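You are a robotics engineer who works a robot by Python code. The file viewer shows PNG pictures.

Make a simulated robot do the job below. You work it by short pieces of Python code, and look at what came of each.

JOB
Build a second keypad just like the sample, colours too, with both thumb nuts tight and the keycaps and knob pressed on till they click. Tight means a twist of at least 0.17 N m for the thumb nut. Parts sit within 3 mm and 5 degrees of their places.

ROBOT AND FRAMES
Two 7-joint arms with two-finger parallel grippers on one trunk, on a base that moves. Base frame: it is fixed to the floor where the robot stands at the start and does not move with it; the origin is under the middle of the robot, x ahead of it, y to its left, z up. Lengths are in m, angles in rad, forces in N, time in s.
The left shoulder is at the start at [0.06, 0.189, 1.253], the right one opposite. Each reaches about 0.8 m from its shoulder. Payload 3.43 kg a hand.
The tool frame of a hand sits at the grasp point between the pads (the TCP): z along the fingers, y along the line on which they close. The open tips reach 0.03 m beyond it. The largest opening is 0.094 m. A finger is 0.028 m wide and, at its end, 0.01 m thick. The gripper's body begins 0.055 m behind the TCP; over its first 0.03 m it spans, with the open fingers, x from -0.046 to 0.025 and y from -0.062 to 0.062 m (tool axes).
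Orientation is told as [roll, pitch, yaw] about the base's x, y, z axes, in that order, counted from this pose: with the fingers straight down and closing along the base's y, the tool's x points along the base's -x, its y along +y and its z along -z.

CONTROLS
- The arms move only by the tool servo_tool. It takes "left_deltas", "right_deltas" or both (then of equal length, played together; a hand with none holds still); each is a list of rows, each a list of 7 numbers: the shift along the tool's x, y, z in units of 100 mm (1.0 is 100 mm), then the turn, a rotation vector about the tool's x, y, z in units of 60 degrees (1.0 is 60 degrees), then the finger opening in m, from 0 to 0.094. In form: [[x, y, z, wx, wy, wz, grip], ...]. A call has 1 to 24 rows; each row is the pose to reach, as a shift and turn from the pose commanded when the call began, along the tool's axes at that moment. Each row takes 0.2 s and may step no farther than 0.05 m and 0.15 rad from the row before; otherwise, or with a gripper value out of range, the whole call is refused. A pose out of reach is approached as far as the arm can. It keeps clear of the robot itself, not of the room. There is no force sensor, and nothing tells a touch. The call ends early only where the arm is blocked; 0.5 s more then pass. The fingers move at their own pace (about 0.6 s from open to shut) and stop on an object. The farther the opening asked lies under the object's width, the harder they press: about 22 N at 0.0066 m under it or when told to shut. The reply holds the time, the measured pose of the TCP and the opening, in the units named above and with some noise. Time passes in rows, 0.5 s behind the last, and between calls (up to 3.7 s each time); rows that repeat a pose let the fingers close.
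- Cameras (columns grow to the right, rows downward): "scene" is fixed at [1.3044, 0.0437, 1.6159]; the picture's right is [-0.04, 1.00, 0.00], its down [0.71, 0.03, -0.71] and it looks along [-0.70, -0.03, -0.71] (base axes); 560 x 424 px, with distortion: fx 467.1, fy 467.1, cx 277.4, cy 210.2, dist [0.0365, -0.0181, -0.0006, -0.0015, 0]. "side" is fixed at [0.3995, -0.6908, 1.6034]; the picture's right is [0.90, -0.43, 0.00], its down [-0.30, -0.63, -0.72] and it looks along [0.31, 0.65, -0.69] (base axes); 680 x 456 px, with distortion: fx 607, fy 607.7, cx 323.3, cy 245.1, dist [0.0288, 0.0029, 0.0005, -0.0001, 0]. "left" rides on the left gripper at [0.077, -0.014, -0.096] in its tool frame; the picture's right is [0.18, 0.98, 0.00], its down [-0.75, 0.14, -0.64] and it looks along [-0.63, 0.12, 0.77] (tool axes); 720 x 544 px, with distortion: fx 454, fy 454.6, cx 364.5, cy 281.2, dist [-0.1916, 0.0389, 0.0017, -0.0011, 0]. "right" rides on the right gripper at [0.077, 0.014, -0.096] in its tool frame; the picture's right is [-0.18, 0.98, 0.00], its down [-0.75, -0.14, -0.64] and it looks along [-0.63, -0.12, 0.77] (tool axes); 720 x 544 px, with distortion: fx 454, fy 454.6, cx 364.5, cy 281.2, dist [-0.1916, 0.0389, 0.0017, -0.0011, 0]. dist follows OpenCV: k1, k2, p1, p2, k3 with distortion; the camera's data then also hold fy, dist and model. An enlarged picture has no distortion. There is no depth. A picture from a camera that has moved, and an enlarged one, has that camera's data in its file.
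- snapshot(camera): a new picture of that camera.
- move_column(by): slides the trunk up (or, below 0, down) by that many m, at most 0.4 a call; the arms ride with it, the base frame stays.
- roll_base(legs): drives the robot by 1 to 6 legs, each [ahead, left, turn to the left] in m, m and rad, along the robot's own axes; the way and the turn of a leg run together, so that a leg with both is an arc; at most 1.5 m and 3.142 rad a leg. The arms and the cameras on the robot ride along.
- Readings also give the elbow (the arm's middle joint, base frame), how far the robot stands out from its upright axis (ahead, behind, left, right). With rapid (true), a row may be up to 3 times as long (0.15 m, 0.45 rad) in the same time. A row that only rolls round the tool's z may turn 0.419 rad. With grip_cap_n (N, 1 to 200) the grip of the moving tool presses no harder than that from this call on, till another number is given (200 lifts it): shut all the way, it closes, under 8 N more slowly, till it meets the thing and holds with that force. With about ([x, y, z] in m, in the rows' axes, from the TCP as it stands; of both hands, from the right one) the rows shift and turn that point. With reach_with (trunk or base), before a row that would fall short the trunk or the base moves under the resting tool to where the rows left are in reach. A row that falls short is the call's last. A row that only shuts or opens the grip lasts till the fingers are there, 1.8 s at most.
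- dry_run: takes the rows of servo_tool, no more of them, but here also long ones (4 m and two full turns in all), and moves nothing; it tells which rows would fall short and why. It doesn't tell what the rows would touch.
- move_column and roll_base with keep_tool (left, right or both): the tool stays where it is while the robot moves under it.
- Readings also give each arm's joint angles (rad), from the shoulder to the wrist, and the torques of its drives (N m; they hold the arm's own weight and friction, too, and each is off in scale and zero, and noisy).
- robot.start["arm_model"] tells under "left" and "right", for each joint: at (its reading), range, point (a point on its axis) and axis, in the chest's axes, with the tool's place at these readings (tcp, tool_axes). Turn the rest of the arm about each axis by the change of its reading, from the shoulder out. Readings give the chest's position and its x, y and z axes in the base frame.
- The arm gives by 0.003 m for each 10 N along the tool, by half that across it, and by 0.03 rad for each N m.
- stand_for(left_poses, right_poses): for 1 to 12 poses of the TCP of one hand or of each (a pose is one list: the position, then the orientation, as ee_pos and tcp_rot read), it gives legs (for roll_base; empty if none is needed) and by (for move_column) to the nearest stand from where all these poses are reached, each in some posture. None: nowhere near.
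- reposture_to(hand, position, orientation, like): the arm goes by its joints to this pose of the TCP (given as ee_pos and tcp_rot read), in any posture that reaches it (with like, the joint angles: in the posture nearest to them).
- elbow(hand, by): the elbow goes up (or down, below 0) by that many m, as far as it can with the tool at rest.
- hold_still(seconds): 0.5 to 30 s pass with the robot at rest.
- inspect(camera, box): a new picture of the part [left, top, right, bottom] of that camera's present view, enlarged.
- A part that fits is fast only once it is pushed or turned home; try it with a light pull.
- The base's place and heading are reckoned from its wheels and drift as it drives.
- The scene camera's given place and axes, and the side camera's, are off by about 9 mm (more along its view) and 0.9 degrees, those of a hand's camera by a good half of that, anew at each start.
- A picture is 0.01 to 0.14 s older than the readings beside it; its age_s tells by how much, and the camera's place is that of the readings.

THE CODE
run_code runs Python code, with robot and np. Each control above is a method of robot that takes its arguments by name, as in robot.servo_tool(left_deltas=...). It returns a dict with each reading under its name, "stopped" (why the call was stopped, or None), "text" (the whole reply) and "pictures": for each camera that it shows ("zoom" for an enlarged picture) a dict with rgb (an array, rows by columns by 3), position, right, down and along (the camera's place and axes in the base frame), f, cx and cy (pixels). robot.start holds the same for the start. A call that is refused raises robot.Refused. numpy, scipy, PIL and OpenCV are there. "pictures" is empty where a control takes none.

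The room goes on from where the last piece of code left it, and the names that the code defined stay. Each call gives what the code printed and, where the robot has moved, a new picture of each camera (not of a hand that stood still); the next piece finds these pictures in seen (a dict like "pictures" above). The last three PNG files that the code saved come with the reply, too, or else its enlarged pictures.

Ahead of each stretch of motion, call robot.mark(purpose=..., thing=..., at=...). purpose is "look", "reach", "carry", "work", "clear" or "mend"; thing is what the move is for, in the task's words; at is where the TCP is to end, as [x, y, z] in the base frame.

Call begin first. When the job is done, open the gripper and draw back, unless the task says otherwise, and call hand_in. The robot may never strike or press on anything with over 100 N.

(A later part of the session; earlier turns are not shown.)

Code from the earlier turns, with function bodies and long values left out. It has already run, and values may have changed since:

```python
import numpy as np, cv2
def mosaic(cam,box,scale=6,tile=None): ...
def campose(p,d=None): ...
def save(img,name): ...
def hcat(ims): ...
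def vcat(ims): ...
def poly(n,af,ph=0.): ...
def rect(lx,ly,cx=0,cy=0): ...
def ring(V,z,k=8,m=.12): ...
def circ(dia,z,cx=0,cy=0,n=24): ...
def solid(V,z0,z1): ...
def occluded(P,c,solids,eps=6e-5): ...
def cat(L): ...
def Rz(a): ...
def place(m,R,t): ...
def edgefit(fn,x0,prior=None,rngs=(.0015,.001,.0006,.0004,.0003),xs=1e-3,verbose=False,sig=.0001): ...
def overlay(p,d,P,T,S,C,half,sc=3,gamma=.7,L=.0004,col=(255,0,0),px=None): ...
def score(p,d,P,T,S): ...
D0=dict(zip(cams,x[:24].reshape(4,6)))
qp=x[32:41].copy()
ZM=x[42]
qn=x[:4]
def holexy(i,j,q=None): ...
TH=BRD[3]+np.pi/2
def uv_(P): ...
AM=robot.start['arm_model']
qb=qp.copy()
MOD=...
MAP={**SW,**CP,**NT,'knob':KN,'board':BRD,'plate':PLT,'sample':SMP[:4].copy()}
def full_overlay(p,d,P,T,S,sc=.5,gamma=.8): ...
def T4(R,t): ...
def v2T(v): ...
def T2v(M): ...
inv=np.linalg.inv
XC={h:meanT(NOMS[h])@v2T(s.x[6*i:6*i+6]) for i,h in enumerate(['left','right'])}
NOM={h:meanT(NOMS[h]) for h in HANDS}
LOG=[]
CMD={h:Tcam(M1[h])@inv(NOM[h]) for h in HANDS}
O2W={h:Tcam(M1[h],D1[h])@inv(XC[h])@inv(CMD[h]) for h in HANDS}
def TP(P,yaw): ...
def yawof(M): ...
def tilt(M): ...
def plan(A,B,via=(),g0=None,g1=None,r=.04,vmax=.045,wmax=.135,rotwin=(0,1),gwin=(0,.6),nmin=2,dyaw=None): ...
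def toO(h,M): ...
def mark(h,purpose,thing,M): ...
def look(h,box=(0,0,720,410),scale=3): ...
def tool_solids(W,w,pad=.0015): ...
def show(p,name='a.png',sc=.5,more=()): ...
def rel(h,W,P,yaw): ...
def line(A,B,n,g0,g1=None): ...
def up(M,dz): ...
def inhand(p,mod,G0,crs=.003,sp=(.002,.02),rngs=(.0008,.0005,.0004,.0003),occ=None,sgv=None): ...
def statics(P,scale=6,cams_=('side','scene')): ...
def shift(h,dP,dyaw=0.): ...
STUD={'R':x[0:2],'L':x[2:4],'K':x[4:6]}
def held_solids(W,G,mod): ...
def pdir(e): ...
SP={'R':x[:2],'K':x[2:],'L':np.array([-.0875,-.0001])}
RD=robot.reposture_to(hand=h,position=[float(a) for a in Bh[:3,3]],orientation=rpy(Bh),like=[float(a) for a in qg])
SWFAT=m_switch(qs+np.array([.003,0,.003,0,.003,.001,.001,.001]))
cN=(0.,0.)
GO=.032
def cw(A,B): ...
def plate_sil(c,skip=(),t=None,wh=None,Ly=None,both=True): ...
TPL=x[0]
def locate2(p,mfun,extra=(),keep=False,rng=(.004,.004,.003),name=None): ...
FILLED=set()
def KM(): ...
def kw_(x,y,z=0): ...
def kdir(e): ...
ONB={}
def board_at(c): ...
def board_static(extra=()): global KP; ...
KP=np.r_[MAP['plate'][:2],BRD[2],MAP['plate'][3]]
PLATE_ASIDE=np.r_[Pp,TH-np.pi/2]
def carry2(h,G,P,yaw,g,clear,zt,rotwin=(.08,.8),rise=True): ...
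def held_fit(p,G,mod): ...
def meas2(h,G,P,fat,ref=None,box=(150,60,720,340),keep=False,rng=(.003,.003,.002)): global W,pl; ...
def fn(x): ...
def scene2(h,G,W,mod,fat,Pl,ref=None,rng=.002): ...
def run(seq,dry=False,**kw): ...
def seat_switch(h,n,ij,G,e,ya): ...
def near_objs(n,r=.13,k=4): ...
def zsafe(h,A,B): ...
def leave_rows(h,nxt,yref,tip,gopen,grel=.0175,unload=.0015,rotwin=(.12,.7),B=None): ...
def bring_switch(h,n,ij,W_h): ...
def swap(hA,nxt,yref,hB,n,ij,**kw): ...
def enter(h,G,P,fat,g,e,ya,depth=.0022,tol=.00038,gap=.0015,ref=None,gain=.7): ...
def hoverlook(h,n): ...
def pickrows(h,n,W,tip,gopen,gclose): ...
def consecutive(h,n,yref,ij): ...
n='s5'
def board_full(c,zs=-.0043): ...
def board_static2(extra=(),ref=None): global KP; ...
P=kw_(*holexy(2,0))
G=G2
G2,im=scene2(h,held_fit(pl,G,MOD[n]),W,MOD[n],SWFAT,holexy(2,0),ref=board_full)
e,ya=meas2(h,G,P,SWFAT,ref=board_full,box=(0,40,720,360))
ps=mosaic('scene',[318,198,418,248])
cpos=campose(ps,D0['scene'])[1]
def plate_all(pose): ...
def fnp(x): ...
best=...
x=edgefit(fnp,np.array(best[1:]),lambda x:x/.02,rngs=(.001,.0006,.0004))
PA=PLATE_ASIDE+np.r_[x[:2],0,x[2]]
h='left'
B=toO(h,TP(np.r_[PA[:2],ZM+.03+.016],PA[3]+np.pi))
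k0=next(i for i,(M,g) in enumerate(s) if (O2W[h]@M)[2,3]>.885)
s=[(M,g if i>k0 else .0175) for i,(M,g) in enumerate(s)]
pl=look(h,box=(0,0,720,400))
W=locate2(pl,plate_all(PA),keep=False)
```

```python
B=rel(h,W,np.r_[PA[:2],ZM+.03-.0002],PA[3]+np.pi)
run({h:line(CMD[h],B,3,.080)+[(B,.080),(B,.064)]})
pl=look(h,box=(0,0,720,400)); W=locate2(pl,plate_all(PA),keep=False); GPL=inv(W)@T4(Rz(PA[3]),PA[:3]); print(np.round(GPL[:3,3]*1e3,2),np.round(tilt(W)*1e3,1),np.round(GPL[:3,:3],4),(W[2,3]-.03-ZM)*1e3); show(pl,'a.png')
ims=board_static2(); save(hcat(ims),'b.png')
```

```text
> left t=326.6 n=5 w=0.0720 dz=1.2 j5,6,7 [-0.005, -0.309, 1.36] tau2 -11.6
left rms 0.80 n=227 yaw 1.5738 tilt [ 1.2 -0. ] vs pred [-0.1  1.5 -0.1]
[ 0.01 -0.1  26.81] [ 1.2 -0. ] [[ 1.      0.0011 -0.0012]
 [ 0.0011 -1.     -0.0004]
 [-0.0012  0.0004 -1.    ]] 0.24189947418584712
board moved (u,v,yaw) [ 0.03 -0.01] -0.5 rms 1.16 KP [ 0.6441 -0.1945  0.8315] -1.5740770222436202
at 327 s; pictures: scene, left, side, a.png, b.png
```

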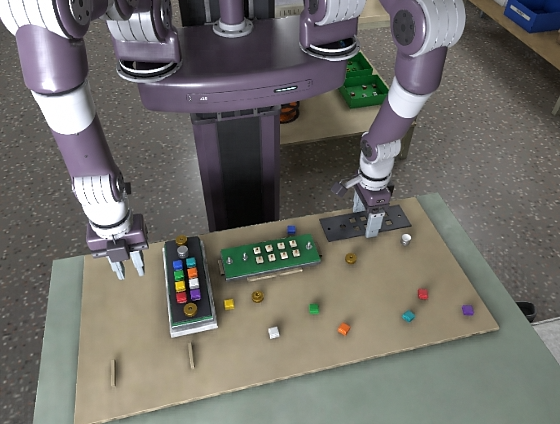

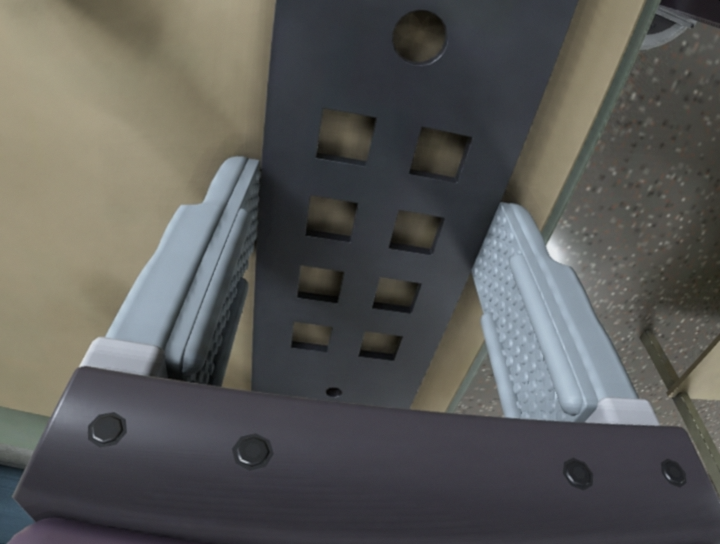

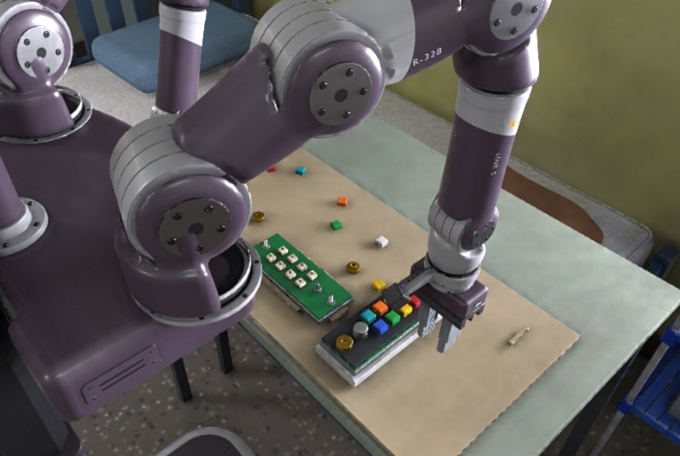

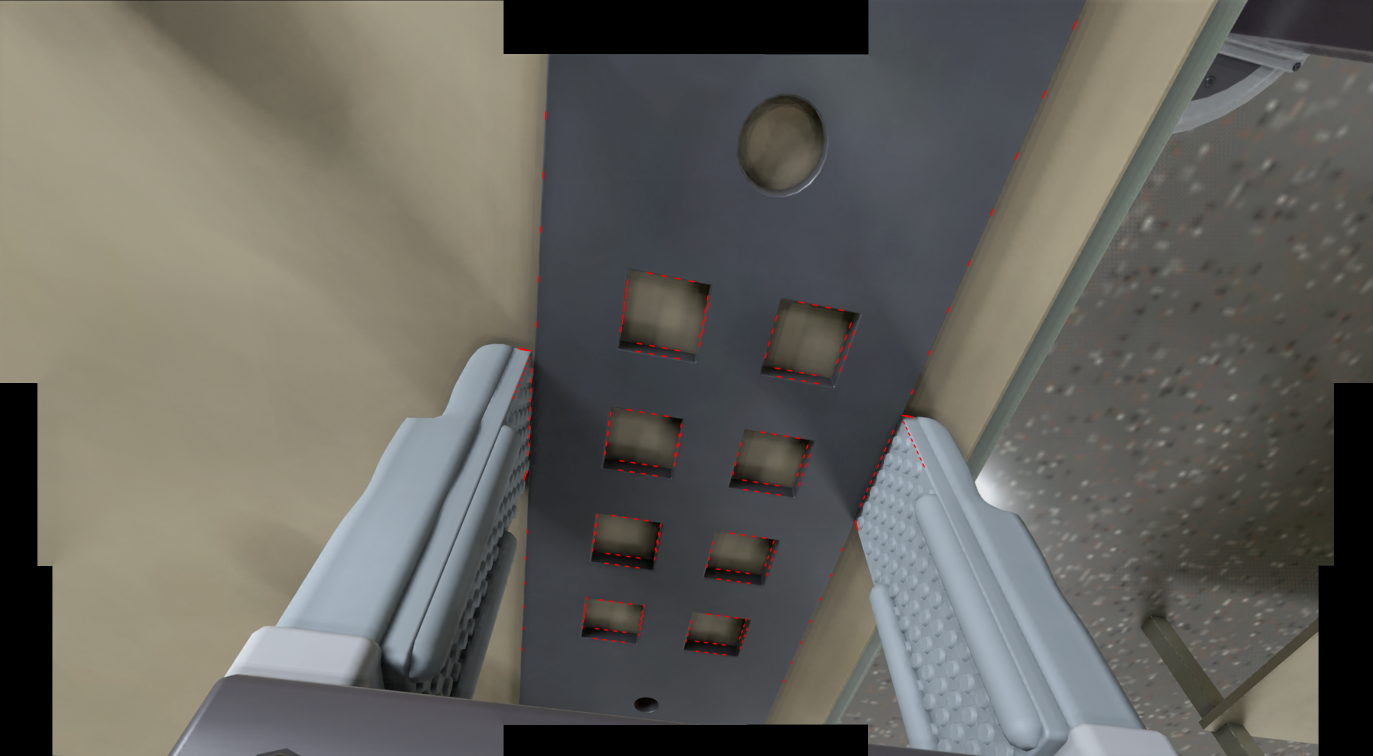

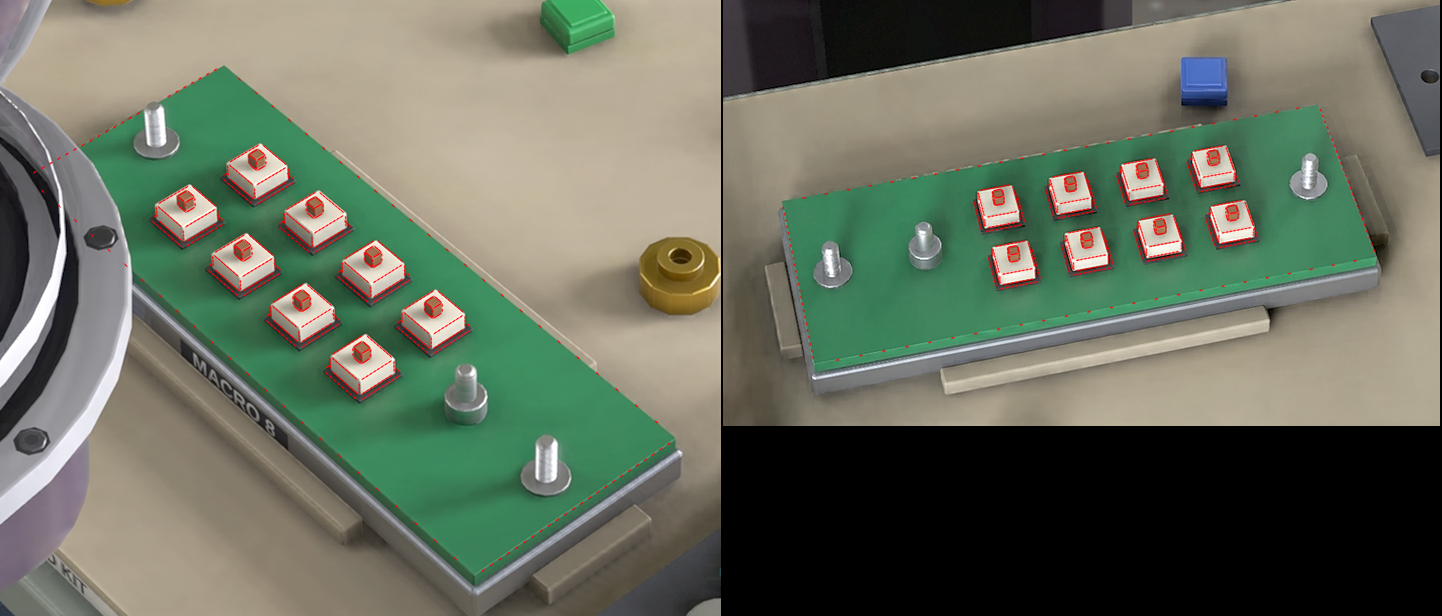

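```python
def plate_solids(pad=.0003):
    Lx,Ly,p_,wh=qp[:4]; wh=wh-2*pad; S=[]; z0,z1=-TPL-pad,pad
    ye=p_/2+wh/2; yi=p_/2-wh/2
    for s in (1,-1): S.append(solid(rect(Lx+2*pad,Ly/2+pad-ye,0,s*(Ly/2+pad+ye)/2),z0,z1))
    xs=[holexy(i,0)[0] for i in range(4)]
    S.append(solid(rect(xs[0]-xs[3]+wh,2*yi,(xs[0]+xs[3])/2,0),z0,z1))
    for i in range(3): S.append(solid(rect(p_-wh,2*ye,(xs[i]+xs[i+1])/2,0),z0,z1))
    a,b=xs[0]+wh/2,Lx/2+pad; S.append(solid(rect(b-a,2*ye,(a+b)/2,0),z0,z1))
    a,b=-Lx/2-pad,xs[3]-wh/2; S.append(solid(rect(b-a,2*ye,(a+b)/2,0),z0,z1))
    return (np.zeros((0,3)),np.zeros((0,3)),S)
PFAT=plate_solids()
def plate_held(p,G):
    m=plate_sil((inv(G)@XC[p['h']])[:3,3],()); return inhand(p,(m[0],m[1],[]),G,crs=0,sgv=[.001,.001,.0003,.002,.01,.003],rngs=(.0006,.0004,.0003))
def plate_by_statics(M0,W_,w,ps=None):
    ps=ps or {'side':mosaic('side',[240,210,365,325]),'scene':mosaic('scene',[212,205,332,285])}; S=tool_solids(W_,w+.001); ms={}
    for c,p in ps.items():
        cp=campose(p,D0[c])[1]; m=plate_sil((inv(M0)@np.r_[cp,1])[:3],(),both=False); v=~occluded(m[0]@M0[:3,:3].T+M0[:3,3],cp,S); ms[c]=(m[0][v],m[1][v],[])
    def fn(x): M=M0@v2T(x); return [(p,D0[c],*place(ms[c],M[:3,:3],M[:3,3])) for c,p in ps.items()]
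    x=edgefit(fn,np.zeros(6),lambda x:x/np.array([.003,.003,.003,.002,.005,.01]),rngs=(.001,.0007,.0005,.0004)); M=M0@v2T(x); v=T2v(inv(KM())@M)
    print('   statics: plate in board frame',np.round(v*1e3,2),'rms %.2f'%edgefit.last['rms'],edgefit.last['n']); return M,hcat([full_overlay(*f,sc=1,gamma=.6) for f in fn(x)])
def plate_meas(st=True):
    global W,pl,GPL
    pl=look(h,box=(100,0,720,400)); GPL=plate_held(pl,GPL); W0=O2W[h]@pl['rep']@inv(NOM[h])
    W=locate2(pl,board_full,extra=held_solids(W0,GPL,PFAT),rng=(.004,.004,.002)); W=locate2(pl,board_full,extra=held_solids(W,GPL,PFAT),rng=(.004,.004,.002))
    v=T2v(inv(KM())@W@GPL); print('   hand cam: plate in board frame',np.round(v*1e3,2)); show(pl,'a.png')
    if st:
        M,im=plate_by_statics(W@GPL,W,RD[h+'_width']); save(im,'b.png'); return v,T2v(inv(KM())@M)
    return v
Wt=KM()@T4(np.eye(3),[0,0,.0198+TPL])@inv(GPL); Wt=TP(Wt[:3,3],yawof(Wt)); B=toO(h,Wt); A=CMD[h]; zt=B[2,3]+.012
s=plan(A,B,via=[np.r_[A[:2,3],zt],np.r_[B[:2,3],zt]],g0=.064,g1=.064,r=.02,vmax=.032); print(len(s))
mark(h,'carry','the top plate onto the studs, over the switches',up(B,-.018)); run({h:s})
v1,v2=plate_meas()
```

```text
12
 > left t=329.4 n=12 w=0.0720 dz=0.9 j5,6,7 [0.014, 0.059, 2.176] tau2 -14.2
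held: rms 0.62 n=243 pos [-0.08 -0.06 26.95] rot vs guess [ 1.5 -0.2  0.6]
left rms 1.12 n=136 yaw 1.5638 tilt [-4.8 -4.6] vs pred [-1.8  2.  -0.2]
left rms 1.09 n=149 yaw 1.5676 tilt [-4.5 -5.5] vs pred [-1.9  2.  -0.1]
   hand cam: plate in board frame [-2.53  0.48 22.07  5.13 -6.81 -1.51]
   statics: plate in board frame [-2.25  0.56 21.96  2.36  0.37 -3.31] rms 0.85 [131, 137]
at 329 s; pictures: scene, left, side, a.png, b.png
```

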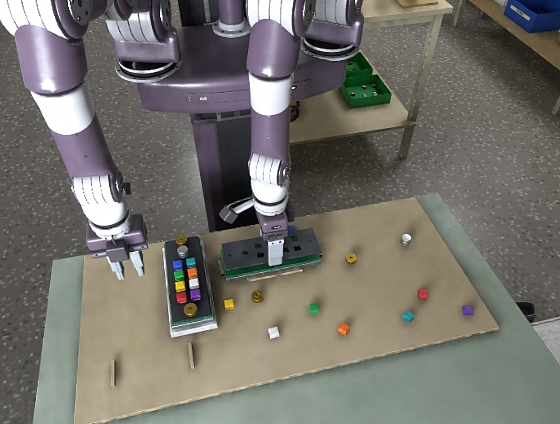

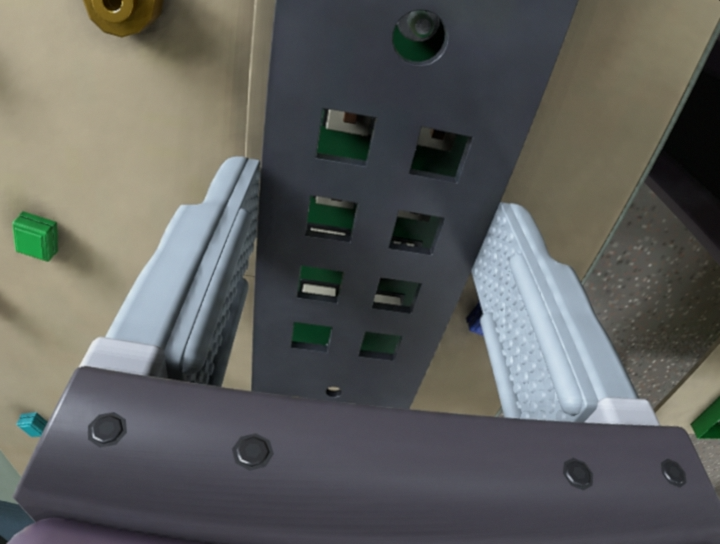

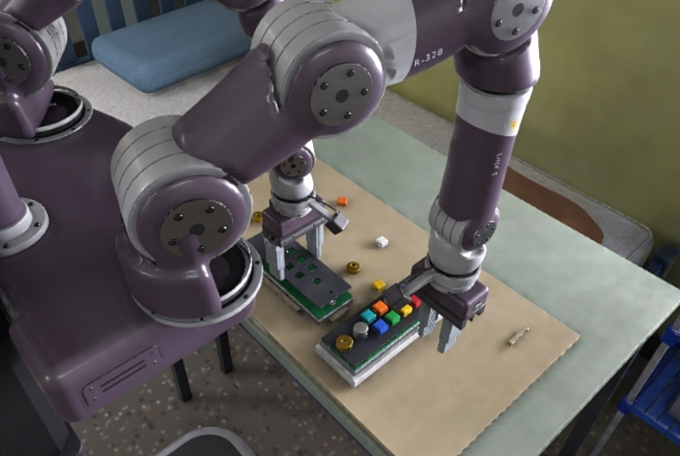

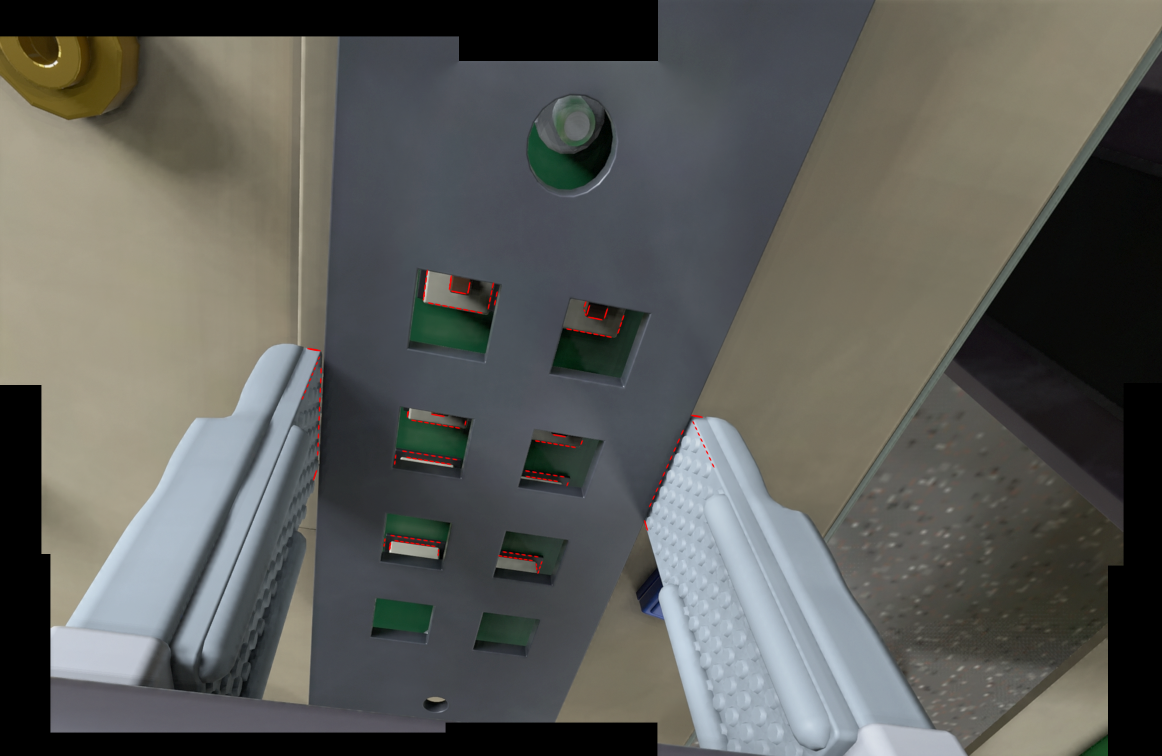

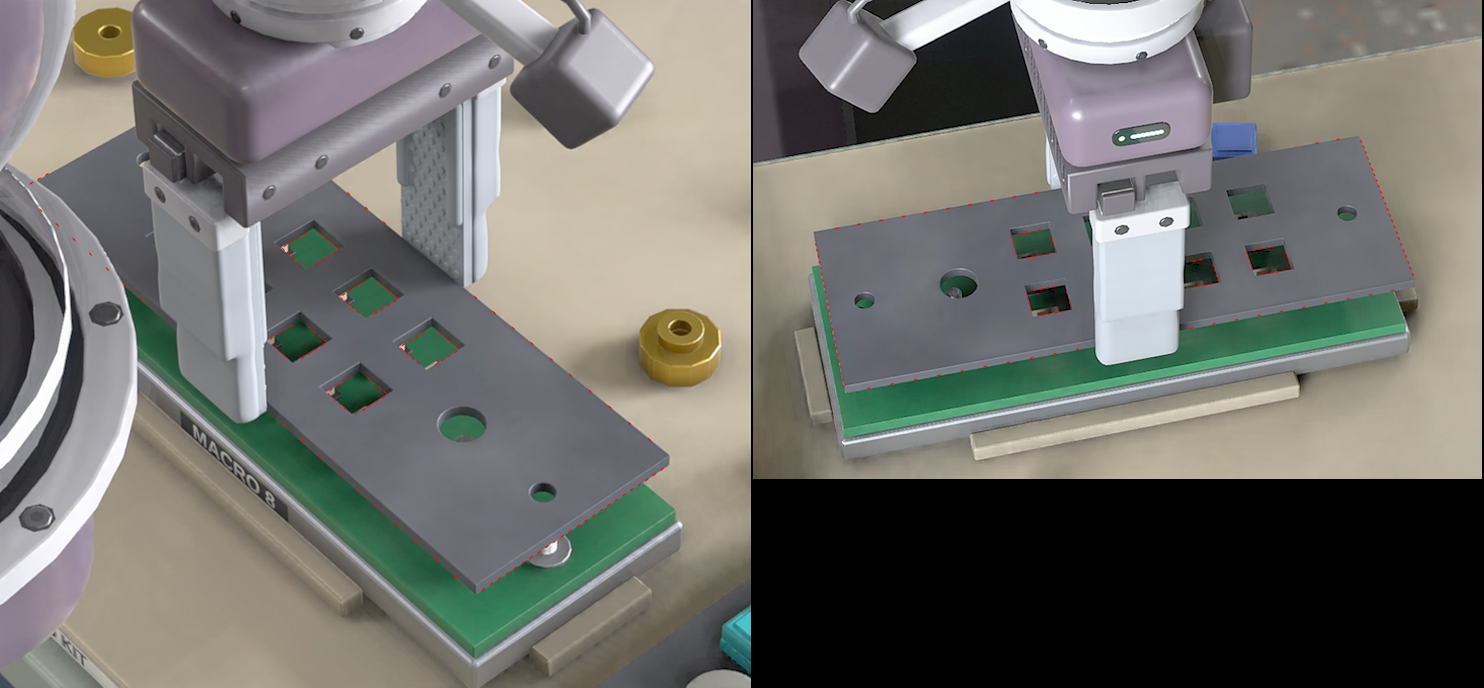

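```python
v=(v1+v2)/2
B=shift(h,Rz(KP[3])@np.array([-v[0],-v[1],-.0006]),-v[5]); run({h:line(CMD[h],B,2,.064)}); v1,v2=plate_meas()
```

```text
> left t=330.1 n=2 w=0.0720 dz=2.0 j5,6,7 [0.009, 0.063, 2.189] tau2 -13.7
held: rms 0.68 n=243 pos [-0.08 -0.06 26.96] rot vs guess [ 0.  -0.2  0. ]
left rms 0.98 n=180 yaw 1.5722 tilt [-0.6 -4.5] vs pred [-1.3  2.1 -0.2]
left rms 1.03 n=191 yaw 1.5637 tilt [-3.4 -6.5] vs pred [-1.4  1.8  0.4]
   hand cam: plate in board frame [ 0.3   0.04 22.19  6.37 -5.8  -5.47]
   statics: plate in board frame [ 0.15  0.29 21.91  2.61  0.97 -4.25] rms 0.90 [133, 138]
at 330 s; pictures: scene, side, a.png, b.png
```

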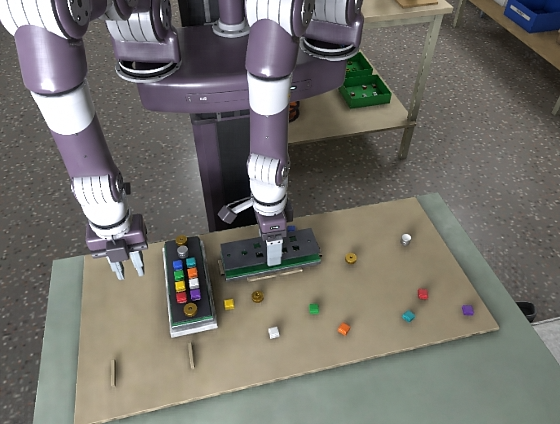

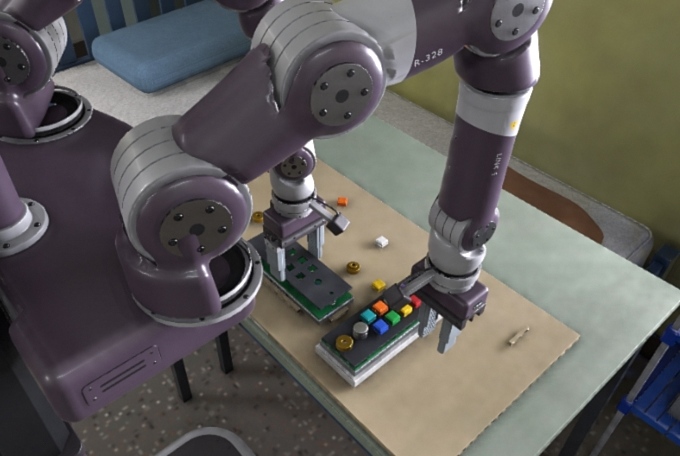

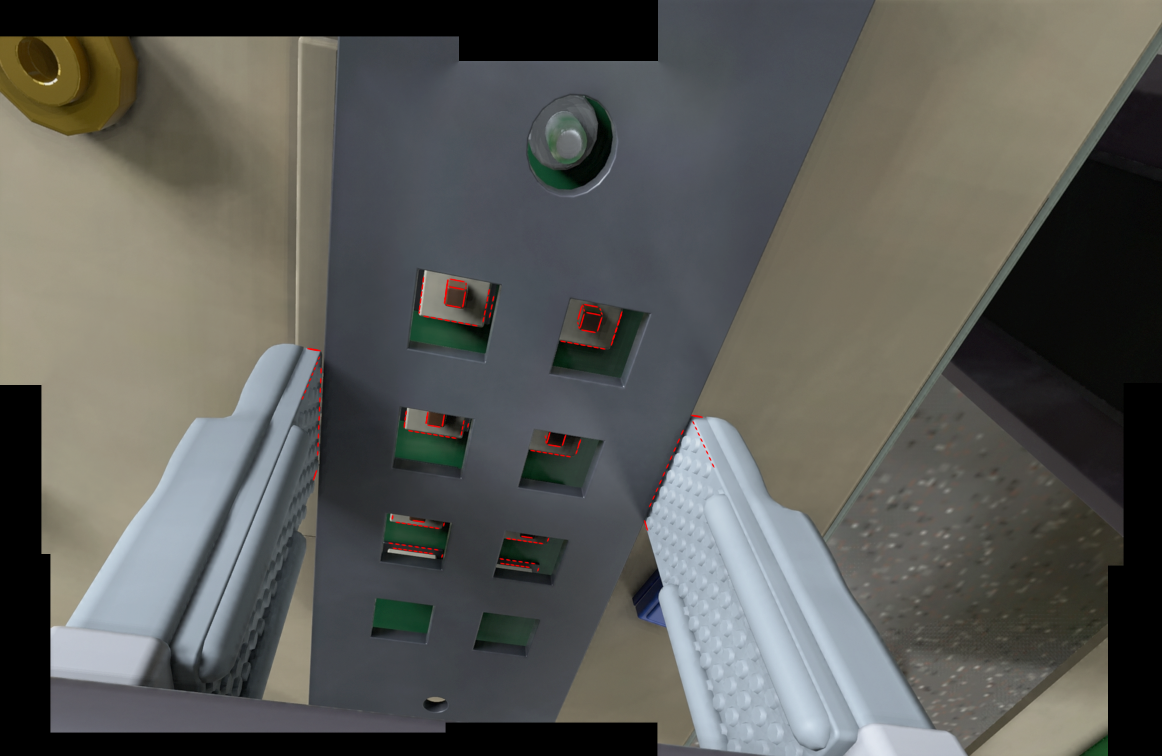

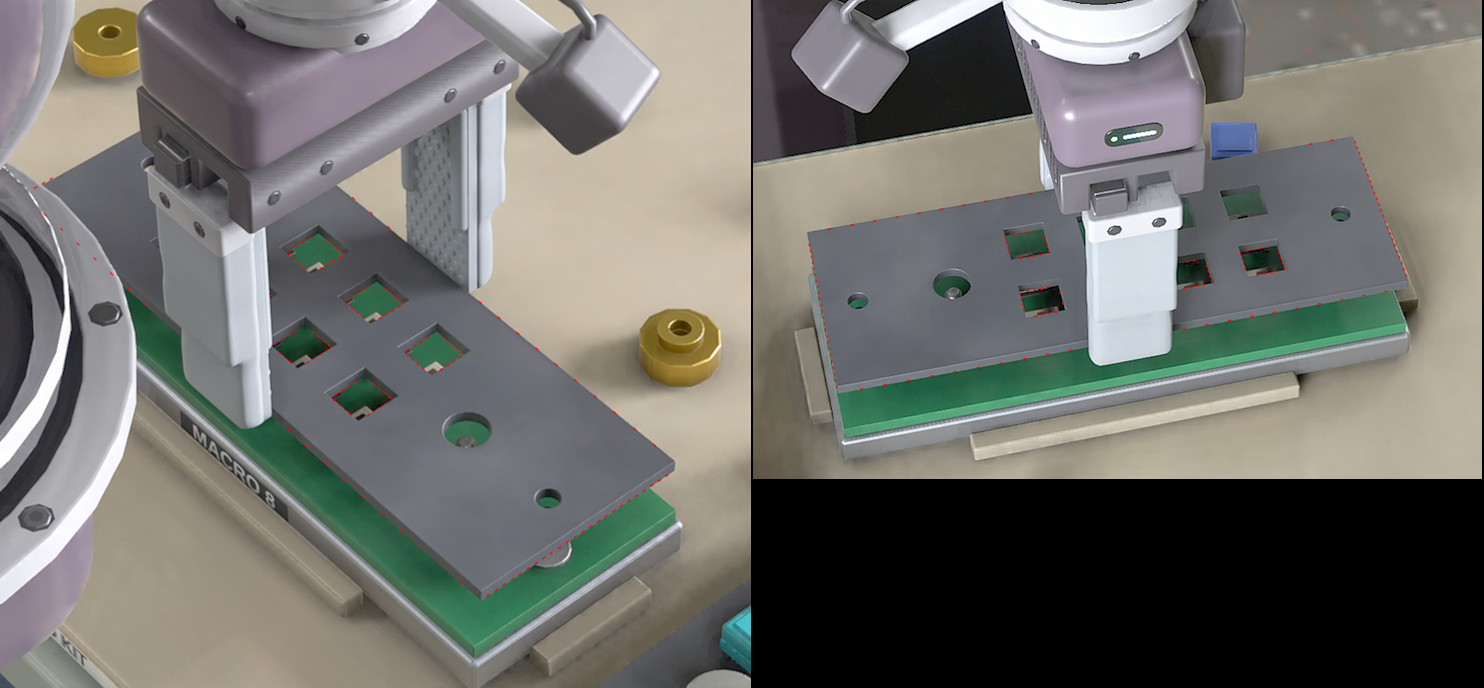

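```python
B=shift(h,Rz(KP[3])@np.array([-.0002,-.0002,-.0062]),.0042); B0=shift(h,Rz(KP[3])@np.array([-.0002,-.0002,-.0012]),.0042)
run({h:[(B0,.064)]+line(B0,B,3,.064)}); v1,v2=plate_meas()
```

```text
> left t=331.2 n=4 w=0.0720 dz=1.6 j5,6,7 [0.007, 0.058, 2.199] tau2 -13.5
held: rms 0.72 n=242 pos [-0.04 -0.08 26.89] rot vs guess [ 0.3  0.3 -0.6]
left rms 1.05 n=297 yaw 1.5733 tilt [-3.1 -3.7] vs pred [-1.1  2.  -0.2]
left rms 1.07 n=279 yaw 1.5730 tilt [-3.  -3.8] vs pred [-1.1  2.  -0.2]
   hand cam: plate in board frame [-0.28 -0.17 16.    4.25 -4.99  4.44]
   statics: plate in board frame [-0.23 -0.04 15.97  1.57  3.91  4.73] rms 0.84 [131, 136]
at 331 s; pictures: scene, left, side, a.png, b.png
```

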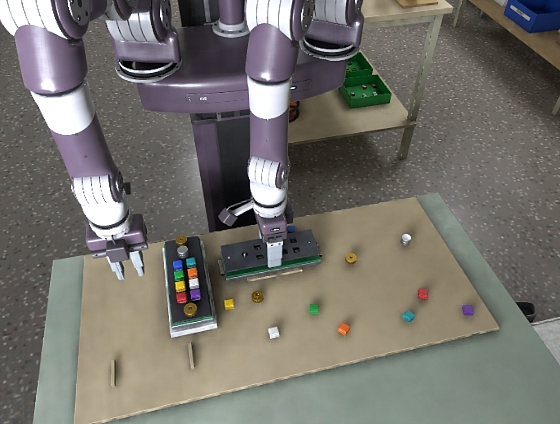

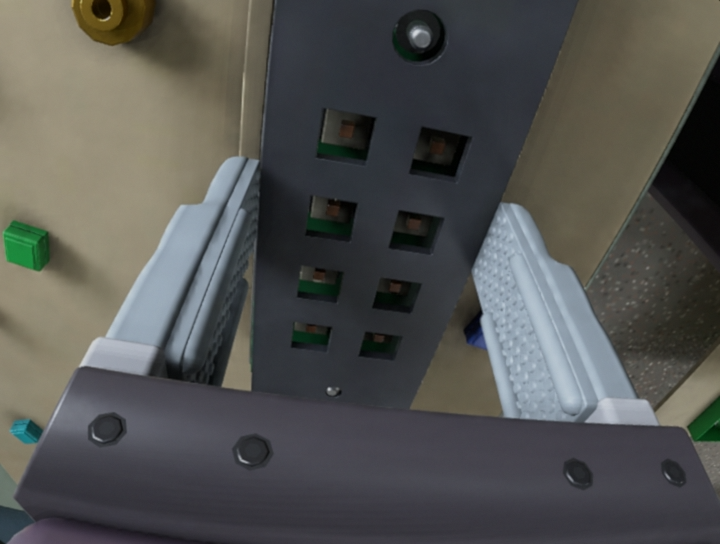

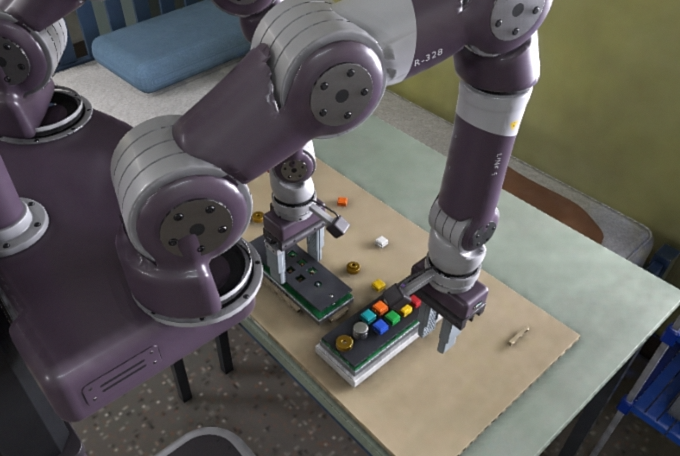

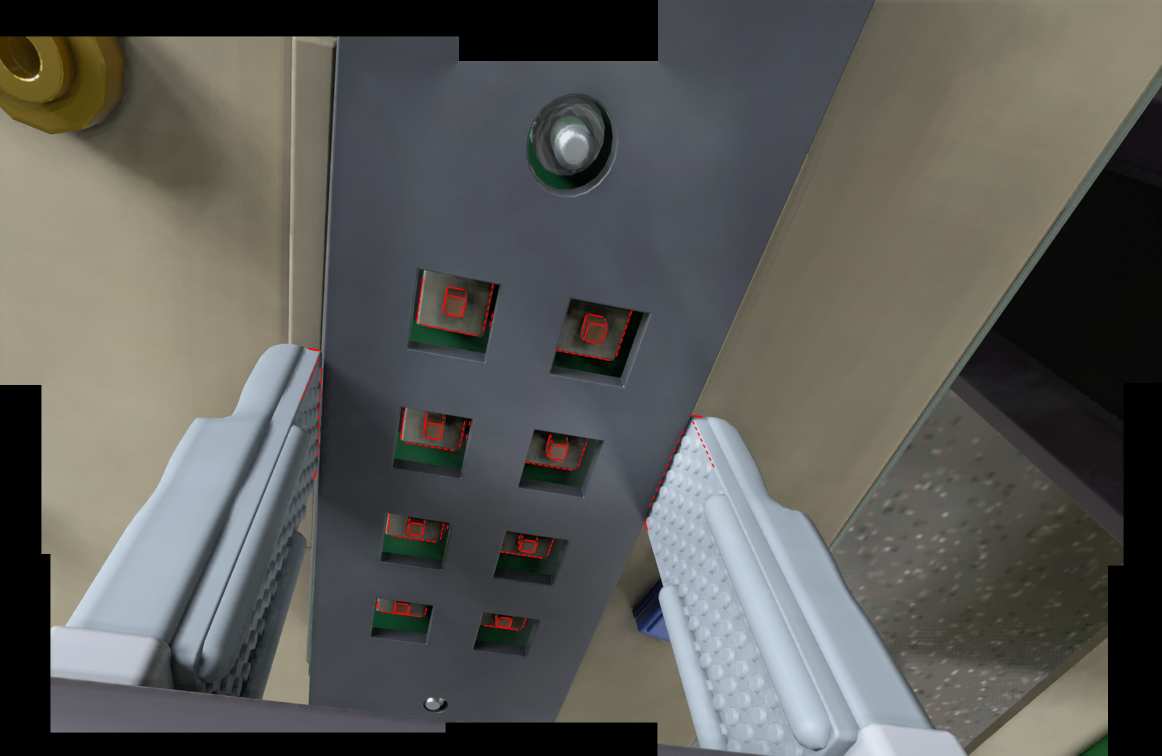

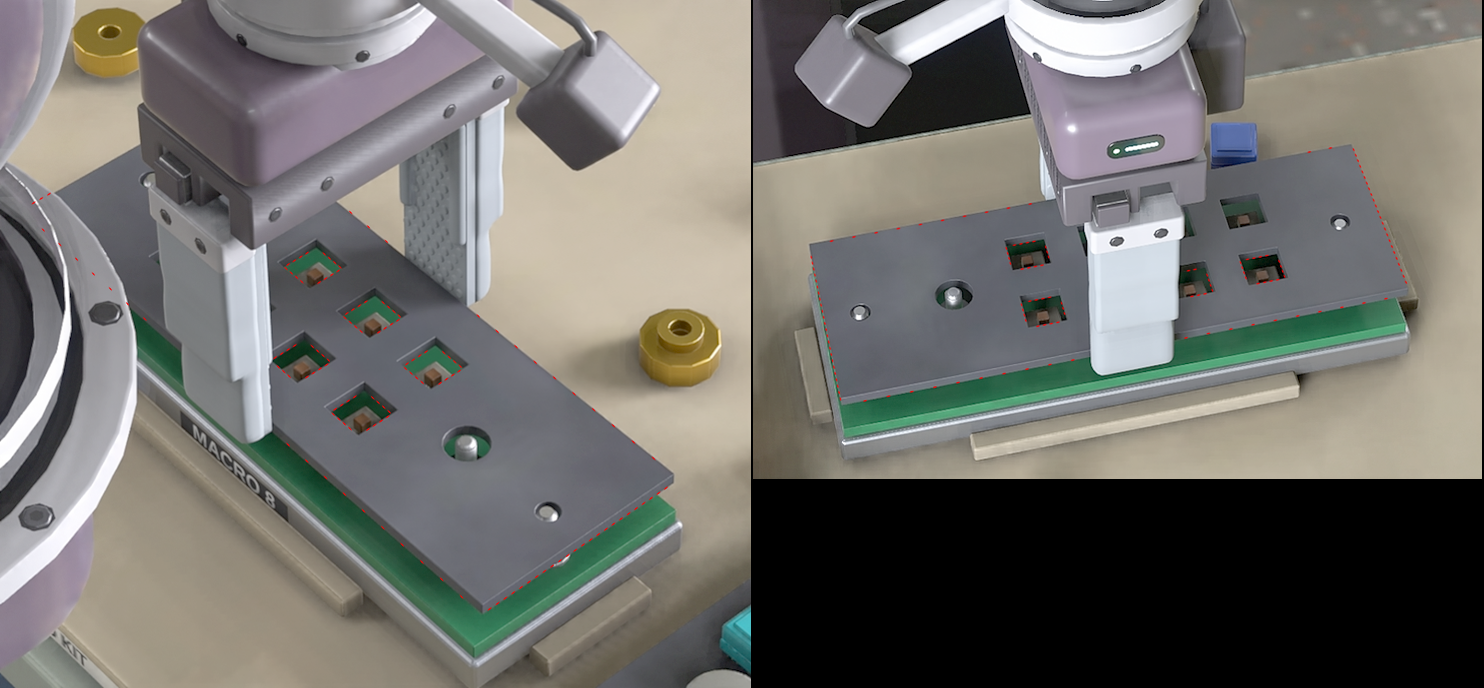

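```python
B=shift(h,Rz(KP[3])@np.array([.0002,.0001,-.0117]),-.003)
run({h:line(CMD[h],B,5,.064)}); v1,v2=plate_meas()
```

```text
> left t=332.3 n=5 w=0.0720 dz=-0.3 j5,6,7 [0.016, 0.049, 2.19] tau2 -12.3
held: rms 1.17 n=199 pos [ 0.11 -0.21 26.82] rot vs guess [-1.   1.2  0.1]
left rms 1.09 n=504 yaw 1.5739 tilt [-0.4 -1.1] vs pred [-1.6  1.6 -0.4]
left rms 1.08 n=480 yaw 1.5738 tilt [-2. -1.] vs pred [-1.6  1.6 -0.3]
   hand cam: plate in board frame [ 0.22  0.    5.5   0.79 -4.46  5.11]
   statics: plate in board frame [ 0.33 -0.06  5.24 -0.03  1.08  5.13] rms 1.00 [110, 132]
at 332 s; pictures: scene, left, side, a.png, b.png
```

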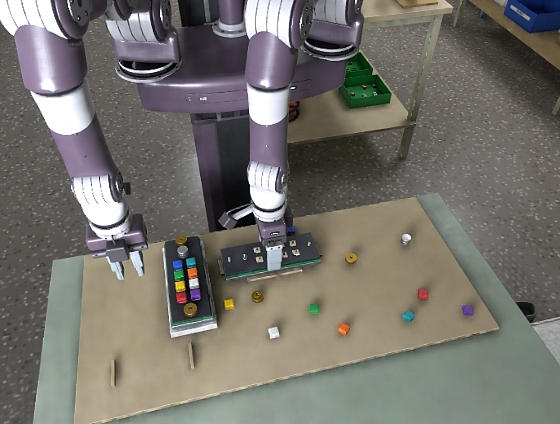

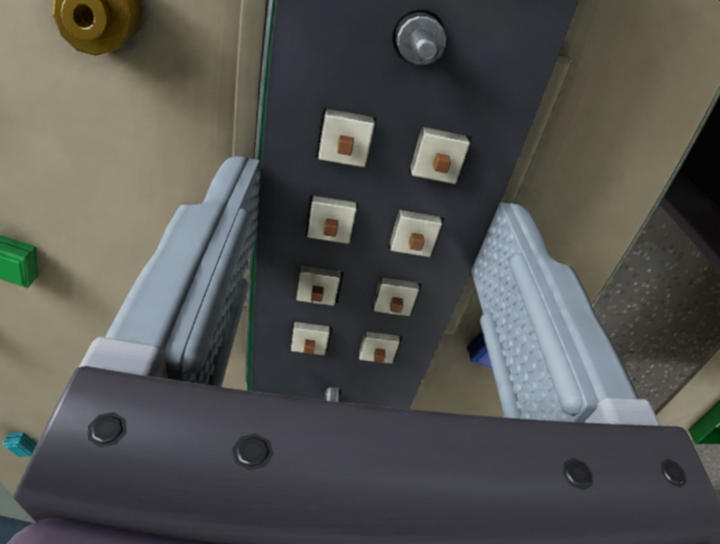

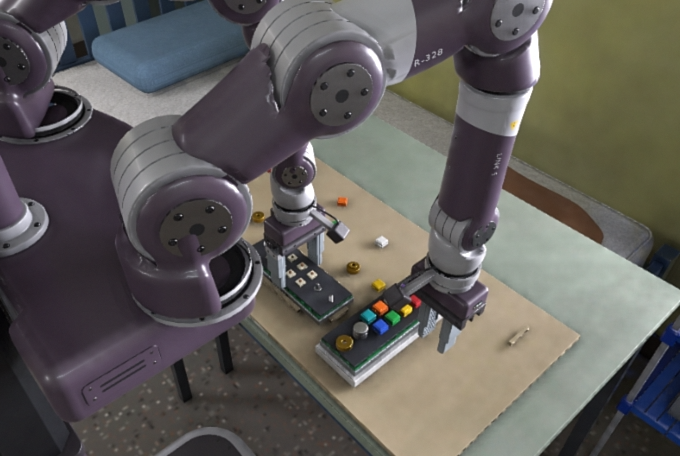

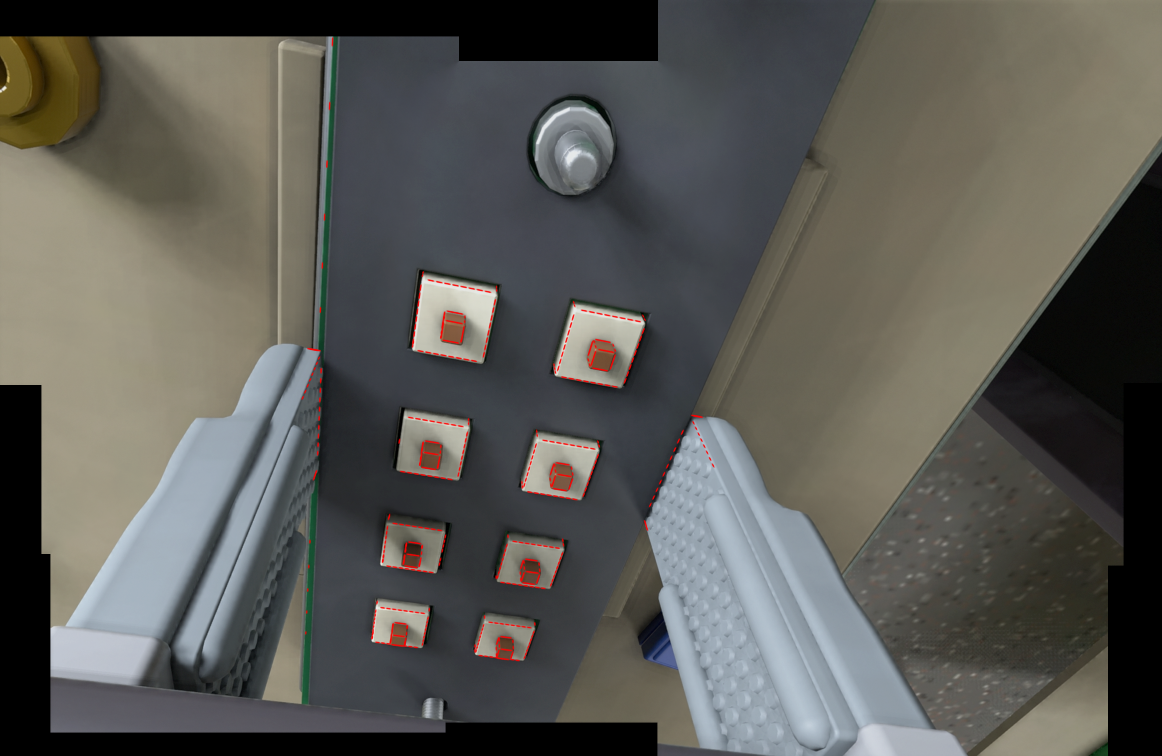

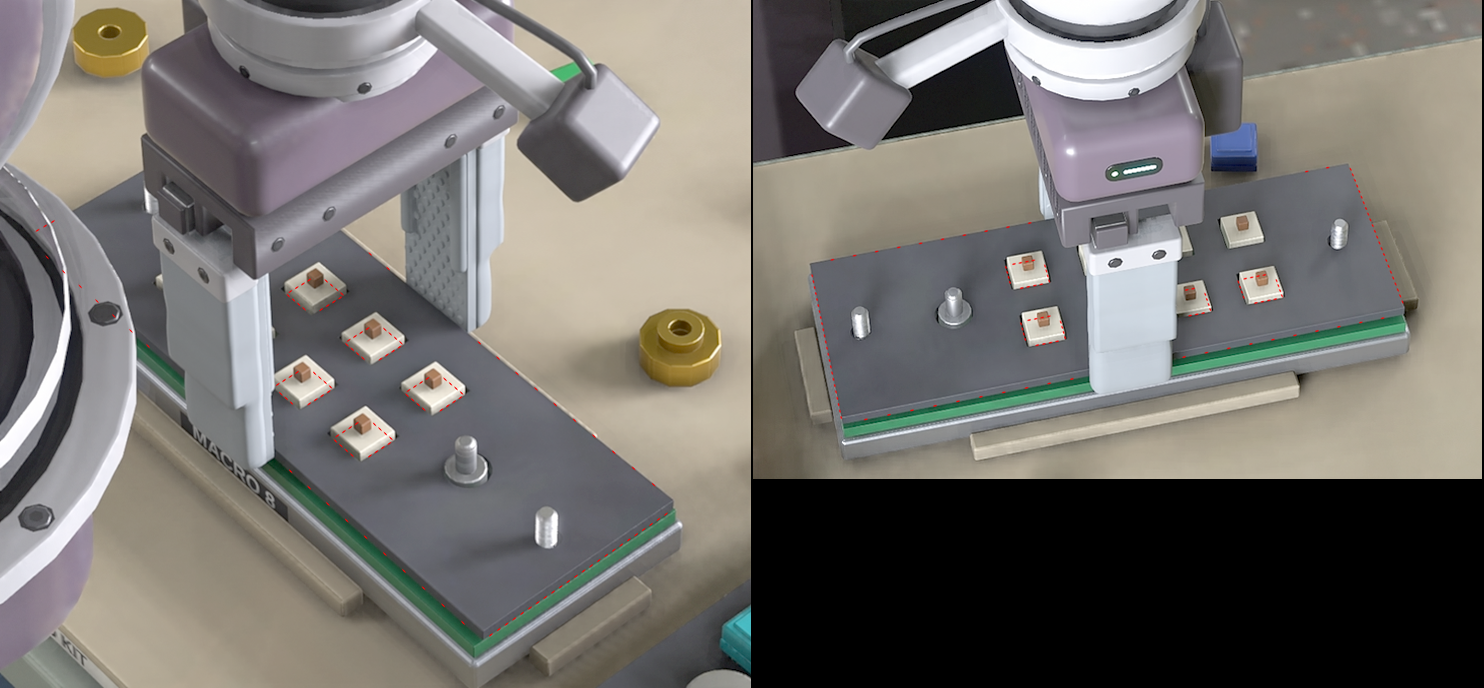

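```python
Mp=KM()@T4(Rz(.005),[.0003,0,.0052]); MAP['plate']=np.r_[Mp[:3,3],KP[3]+.005]
print(np.round(AM['left']['range'],2).tolist(),np.round(AM['right']['range'],2).tolist(),qn,GO,cN,RD['chest position'],uv_(np.array(RD['chest position'])))
for i,L_ in enumerate(LOG):
    r_=L_['rd']
    if 30<r_['time_s']<135: print(i,r_['time_s'],r_['left_joint angles'][4:],r_['left_width'],r_['left_joint torques'][6],np.round(uv_((O2W['left']@L_['cmd']['left'])[:3,3]),4),r_['stopped'])
def nut_static(n,flip=False):
    zz=statics(MAP[n][:3]+[0,0,.006]); m=MOD['nutA']
    if flip:
        V_=poly(12,qn[0]); hh=qn[1]; m=(*cat([ring(V_,0,3,.25),ring(V_,hh-qn[3],3,.25),circ(.012,hh,n=12)]),[solid(V_,0,hh-qn[3]-.0002),solid(poly(24,.0118),hh-qn[3]-.001,hh-.0002)])
    def fn(x): return [(z,D0[c],*place(m,Rz(MAP[n][3]+x[2]),MAP[n][:3]+np.r_[x[:2],0])) for c,z in zz.items()]
    b=max((sum(score(*f) for f in fn([a,b_,c])),a,b_,c) for a in np.arange(-.004,.0041,.001) for b_ in np.arange(-.004,.0041,.001) for c in (0,.17,.35))
    x=edgefit(fn,np.array(b[1:]),lambda x:x/np.array([.01,.01,1]),rngs=(.001,.0006,.0004)); ims=[overlay(*f,MAP[n][:3]+[0,0,.006],.022,px=350,L=.0003) for f in fn(x)]
    MAP[n]=MAP[n]+np.r_[x[:2],0,x[2]]; print(n,uv_(MAP[n][:3]),MAP[n][3]-TH,'rms %.2f'%edgefit.last['rms']); return ims,m
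ia,_=nut_static('nutA'); ib,MNB=nut_static('nutB',True); save(vcat([hcat(ia),hcat(ib)]),'a.png')
```

```text
[[-2.25, 2.25], [-0.31, 2.71], [-0.45, 1.66], [0.03, 2.57], [-2.86, 2.86], [-2.01, 0.96], [-3.0, 3.0]] [[-2.25, 2.25], [-0.31, 2.71], [-0.45, 1.66], [0.03, 2.57], [-2.86, 2.86], [-2.01, 0.96], [-3.0, 3.0]] [0.0237 0.0129 0.0064 0.0041] 0.032 (0.0, 0.0) [0.355, -0.0953, 1.2648] [ 0.3136 -0.1918  1.2648]
16 32.5 [-2.257, 0.0, -0.162] 0.0239 -0.08 [ 0.6427 -0.1062  0.8718] None
17 34.4 [-2.88, 0.0, -2.347] 0.0239 -0.09 [ 0.6439 -0.1056  0.8738] None
18 39.9 [1.663, -0.002, 2.026] 0.0321 -0.08 [ 0.6427 -0.1061  0.8738] None
19 43.8 [-0.656, 0.0, -0.372] 0.0226 -0.11 [ 0.6435 -0.1067  0.8723] None
20 46.6 [-2.731, 0.002, -2.494] 0.0226 -0.09 [ 0.6439 -0.1056  0.8726] None
21 51.3 [0.927, -0.003, 1.098] 0.0318 -0.12 [ 0.6433 -0.1053  0.8726] None
22 54.1 [-0.052, -0.012, 0.073] 0.0229 -0.02 [ 0.644  -0.1062  0.8721] None
23 55.3 [-0.55, -0.005, -0.429] 0.0229 -0.15 [ 0.6435 -0.1067  0.8719] None
24 56.5 [-1.049, -0.003, -0.934] 0.0229 -0.11 [ 0.6429 -0.1065  0.8717] None
25 57.7 [-1.545, 0.0, -1.435] 0.0229 -0.11 [ 0.6427 -0.1058  0.8715] None
26 58.9 [-2.044, 0.0, -1.939] 0.0229 -0.08 [ 0.6431 -0.1053  0.8713] None
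27 60.0 [-2.642, -0.002, -2.543] 0.0229 -0.08 [ 0.6439 -0.1055  0.8711] None
28 64.7 [1.031, -0.003, 1.101] 0.0315 -0.1 [ 0.6431 -0.1052  0.8711] None
29 67.1 [0.051, -0.021, 0.079] 0.0242 -0.05 [ 0.6441 -0.1064  0.8708] None
30 68.5 [-0.436, 0.01, -0.435] 0.0234 -0.13 [ 0.6435 -0.107   0.8706] None
31 69.8 [-0.93, 0.0, -0.932] 0.023 -0.19 [ 0.6427 -0.1068  0.8704] None
32 72.0 [-1.431, 0.005, -1.435] 0.0244 -0.1 [ 0.6423 -0.106   0.8702] None
33 72.8 [-1.532, 0.002, -1.536] 0.0241 -0.17 [ 0.6424 -0.1058  0.8702] None
34 73.5 [-1.695, 0.007, -1.698] 0.0228 -0.29 [ 0.6426 -0.1055  0.8702] None
35 74.1 [-1.756, 0.005, -1.759] 0.023 -0.36 [ 0.6426 -0.1054  0.8702] None
36 78.6 [0.414, 0.005, 0.419] 0.0377 -0.12 [0.5736 0.1268 0.8721] None
37 80.0 [0.415, -0.01, 0.419] 0.024 -0.08 [0.5738 0.1283 0.8458] None
38 85.4 [0.991, 0.019, 1.752] 0.024 -0.09 [ 0.6425 -0.2825  0.8848] stopped in row 16 (left hand): the arm was blocked; the commanded pose is now the measured one
39 87.5 [0.021, 0.099, 0.756] 0.024 -0.09 [ 0.636  -0.2483  0.9076] None
40 88.9 [0.01, 0.18, 0.826] 0.024 -0.02 [ 0.6432 -0.2849  0.8855] None
41 89.8 [0.01, 0.176, 0.826] 0.024 -0.09 [ 0.6435 -0.2849  0.8795] None
42 90.3 [0.01, 0.171, 0.824] 0.024 -0.11 [ 0.6435 -0.2849  0.8739] None
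43 92.7 [-0.003, 0.178, -2.817] 0.024 -0.15 [ 0.6426 -0.2847  0.8731] None
44 97.4 [-0.023, 0.185, 2.882] 0.03 -0.09 [ 0.6428 -0.2845  0.8731] None
45 101.3 [0.012, 0.199, -2.84] 0.0233 -0.05 [ 0.6426 -0.2847  0.8723] None
46 105.2 [-0.01, 0.213, 2.869] 0.0293 -0.13 [ 0.6428 -0.2845  0.8723] None
47 109.0 [0.007, 0.227, -2.831] 0.0223 -0.02 [ 0.6426 -0.2847  0.8719] None
48 112.9 [0.002, 0.208, 2.857] 0.0296 -0.07 [ 0.6428 -0.2845  0.8719] None
49 117.3 [0.019, 0.229, -2.845] 0.0225 -0.02 [ 0.6426 -0.2847  0.8715] None
50 121.2 [-0.01, 0.236, 2.866] 0.0296 -0.13 [ 0.6428 -0.2845  0.8715] None
51 123.9 [0.005, 0.248, -0.353] 0.0227 -0.02 [ 0.6432 -0.2854  0.8709] None
52 124.6 [0.007, 0.25, -0.951] 0.0227 -0.16 [ 0.6429 -0.2854  0.8708] None
53 125.4 [0.009, 0.248, -1.557] 0.0227 -0.1 [ 0.6427 -0.2853  0.8707] None
54 126.2 [0.002, 0.243, -2.143] 0.0227 -0.21 [ 0.6425 -0.285   0.8706] None
55 127.1 [0.0, 0.244, -2.747] 0.0239 -0.1 [ 0.6426 -0.2847  0.8705] None
56 129.9 [-0.012, 0.25, -0.951] 0.0303 -0.1 [ 0.6429 -0.2854  0.8705] None
57 131.7 [0.0, 0.241, -1.08] 0.0238 -0.2 [ 0.6429 -0.2854  0.8705] None
58 132.4 [0.003, 0.248, -1.225] 0.0239 -0.15 [ 0.6428 -0.2854  0.8705] None
59 133.1 [-0.014, 0.246, -1.347] 0.0234 -0.04 [ 0.6427 -0.2854  0.8705] None
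60 133.6 [-0.009, 0.25, -1.492] 0.0226 0.03 [ 0.6427 -0.2853  0.8705] None
61 134.6 [-0.007, 0.251, -1.625] 0.0225 -0.2 [ 0.6426 -0.2853  0.8705] None
nutA [ 0.6897 -0.024   0.8131] -0.086761484299789 rms 0.95
nutB [ 0.7357 -0.2422  0.8131] 0.0775266212604348 rms 1.22
at 332 s; pictures: a.png
```

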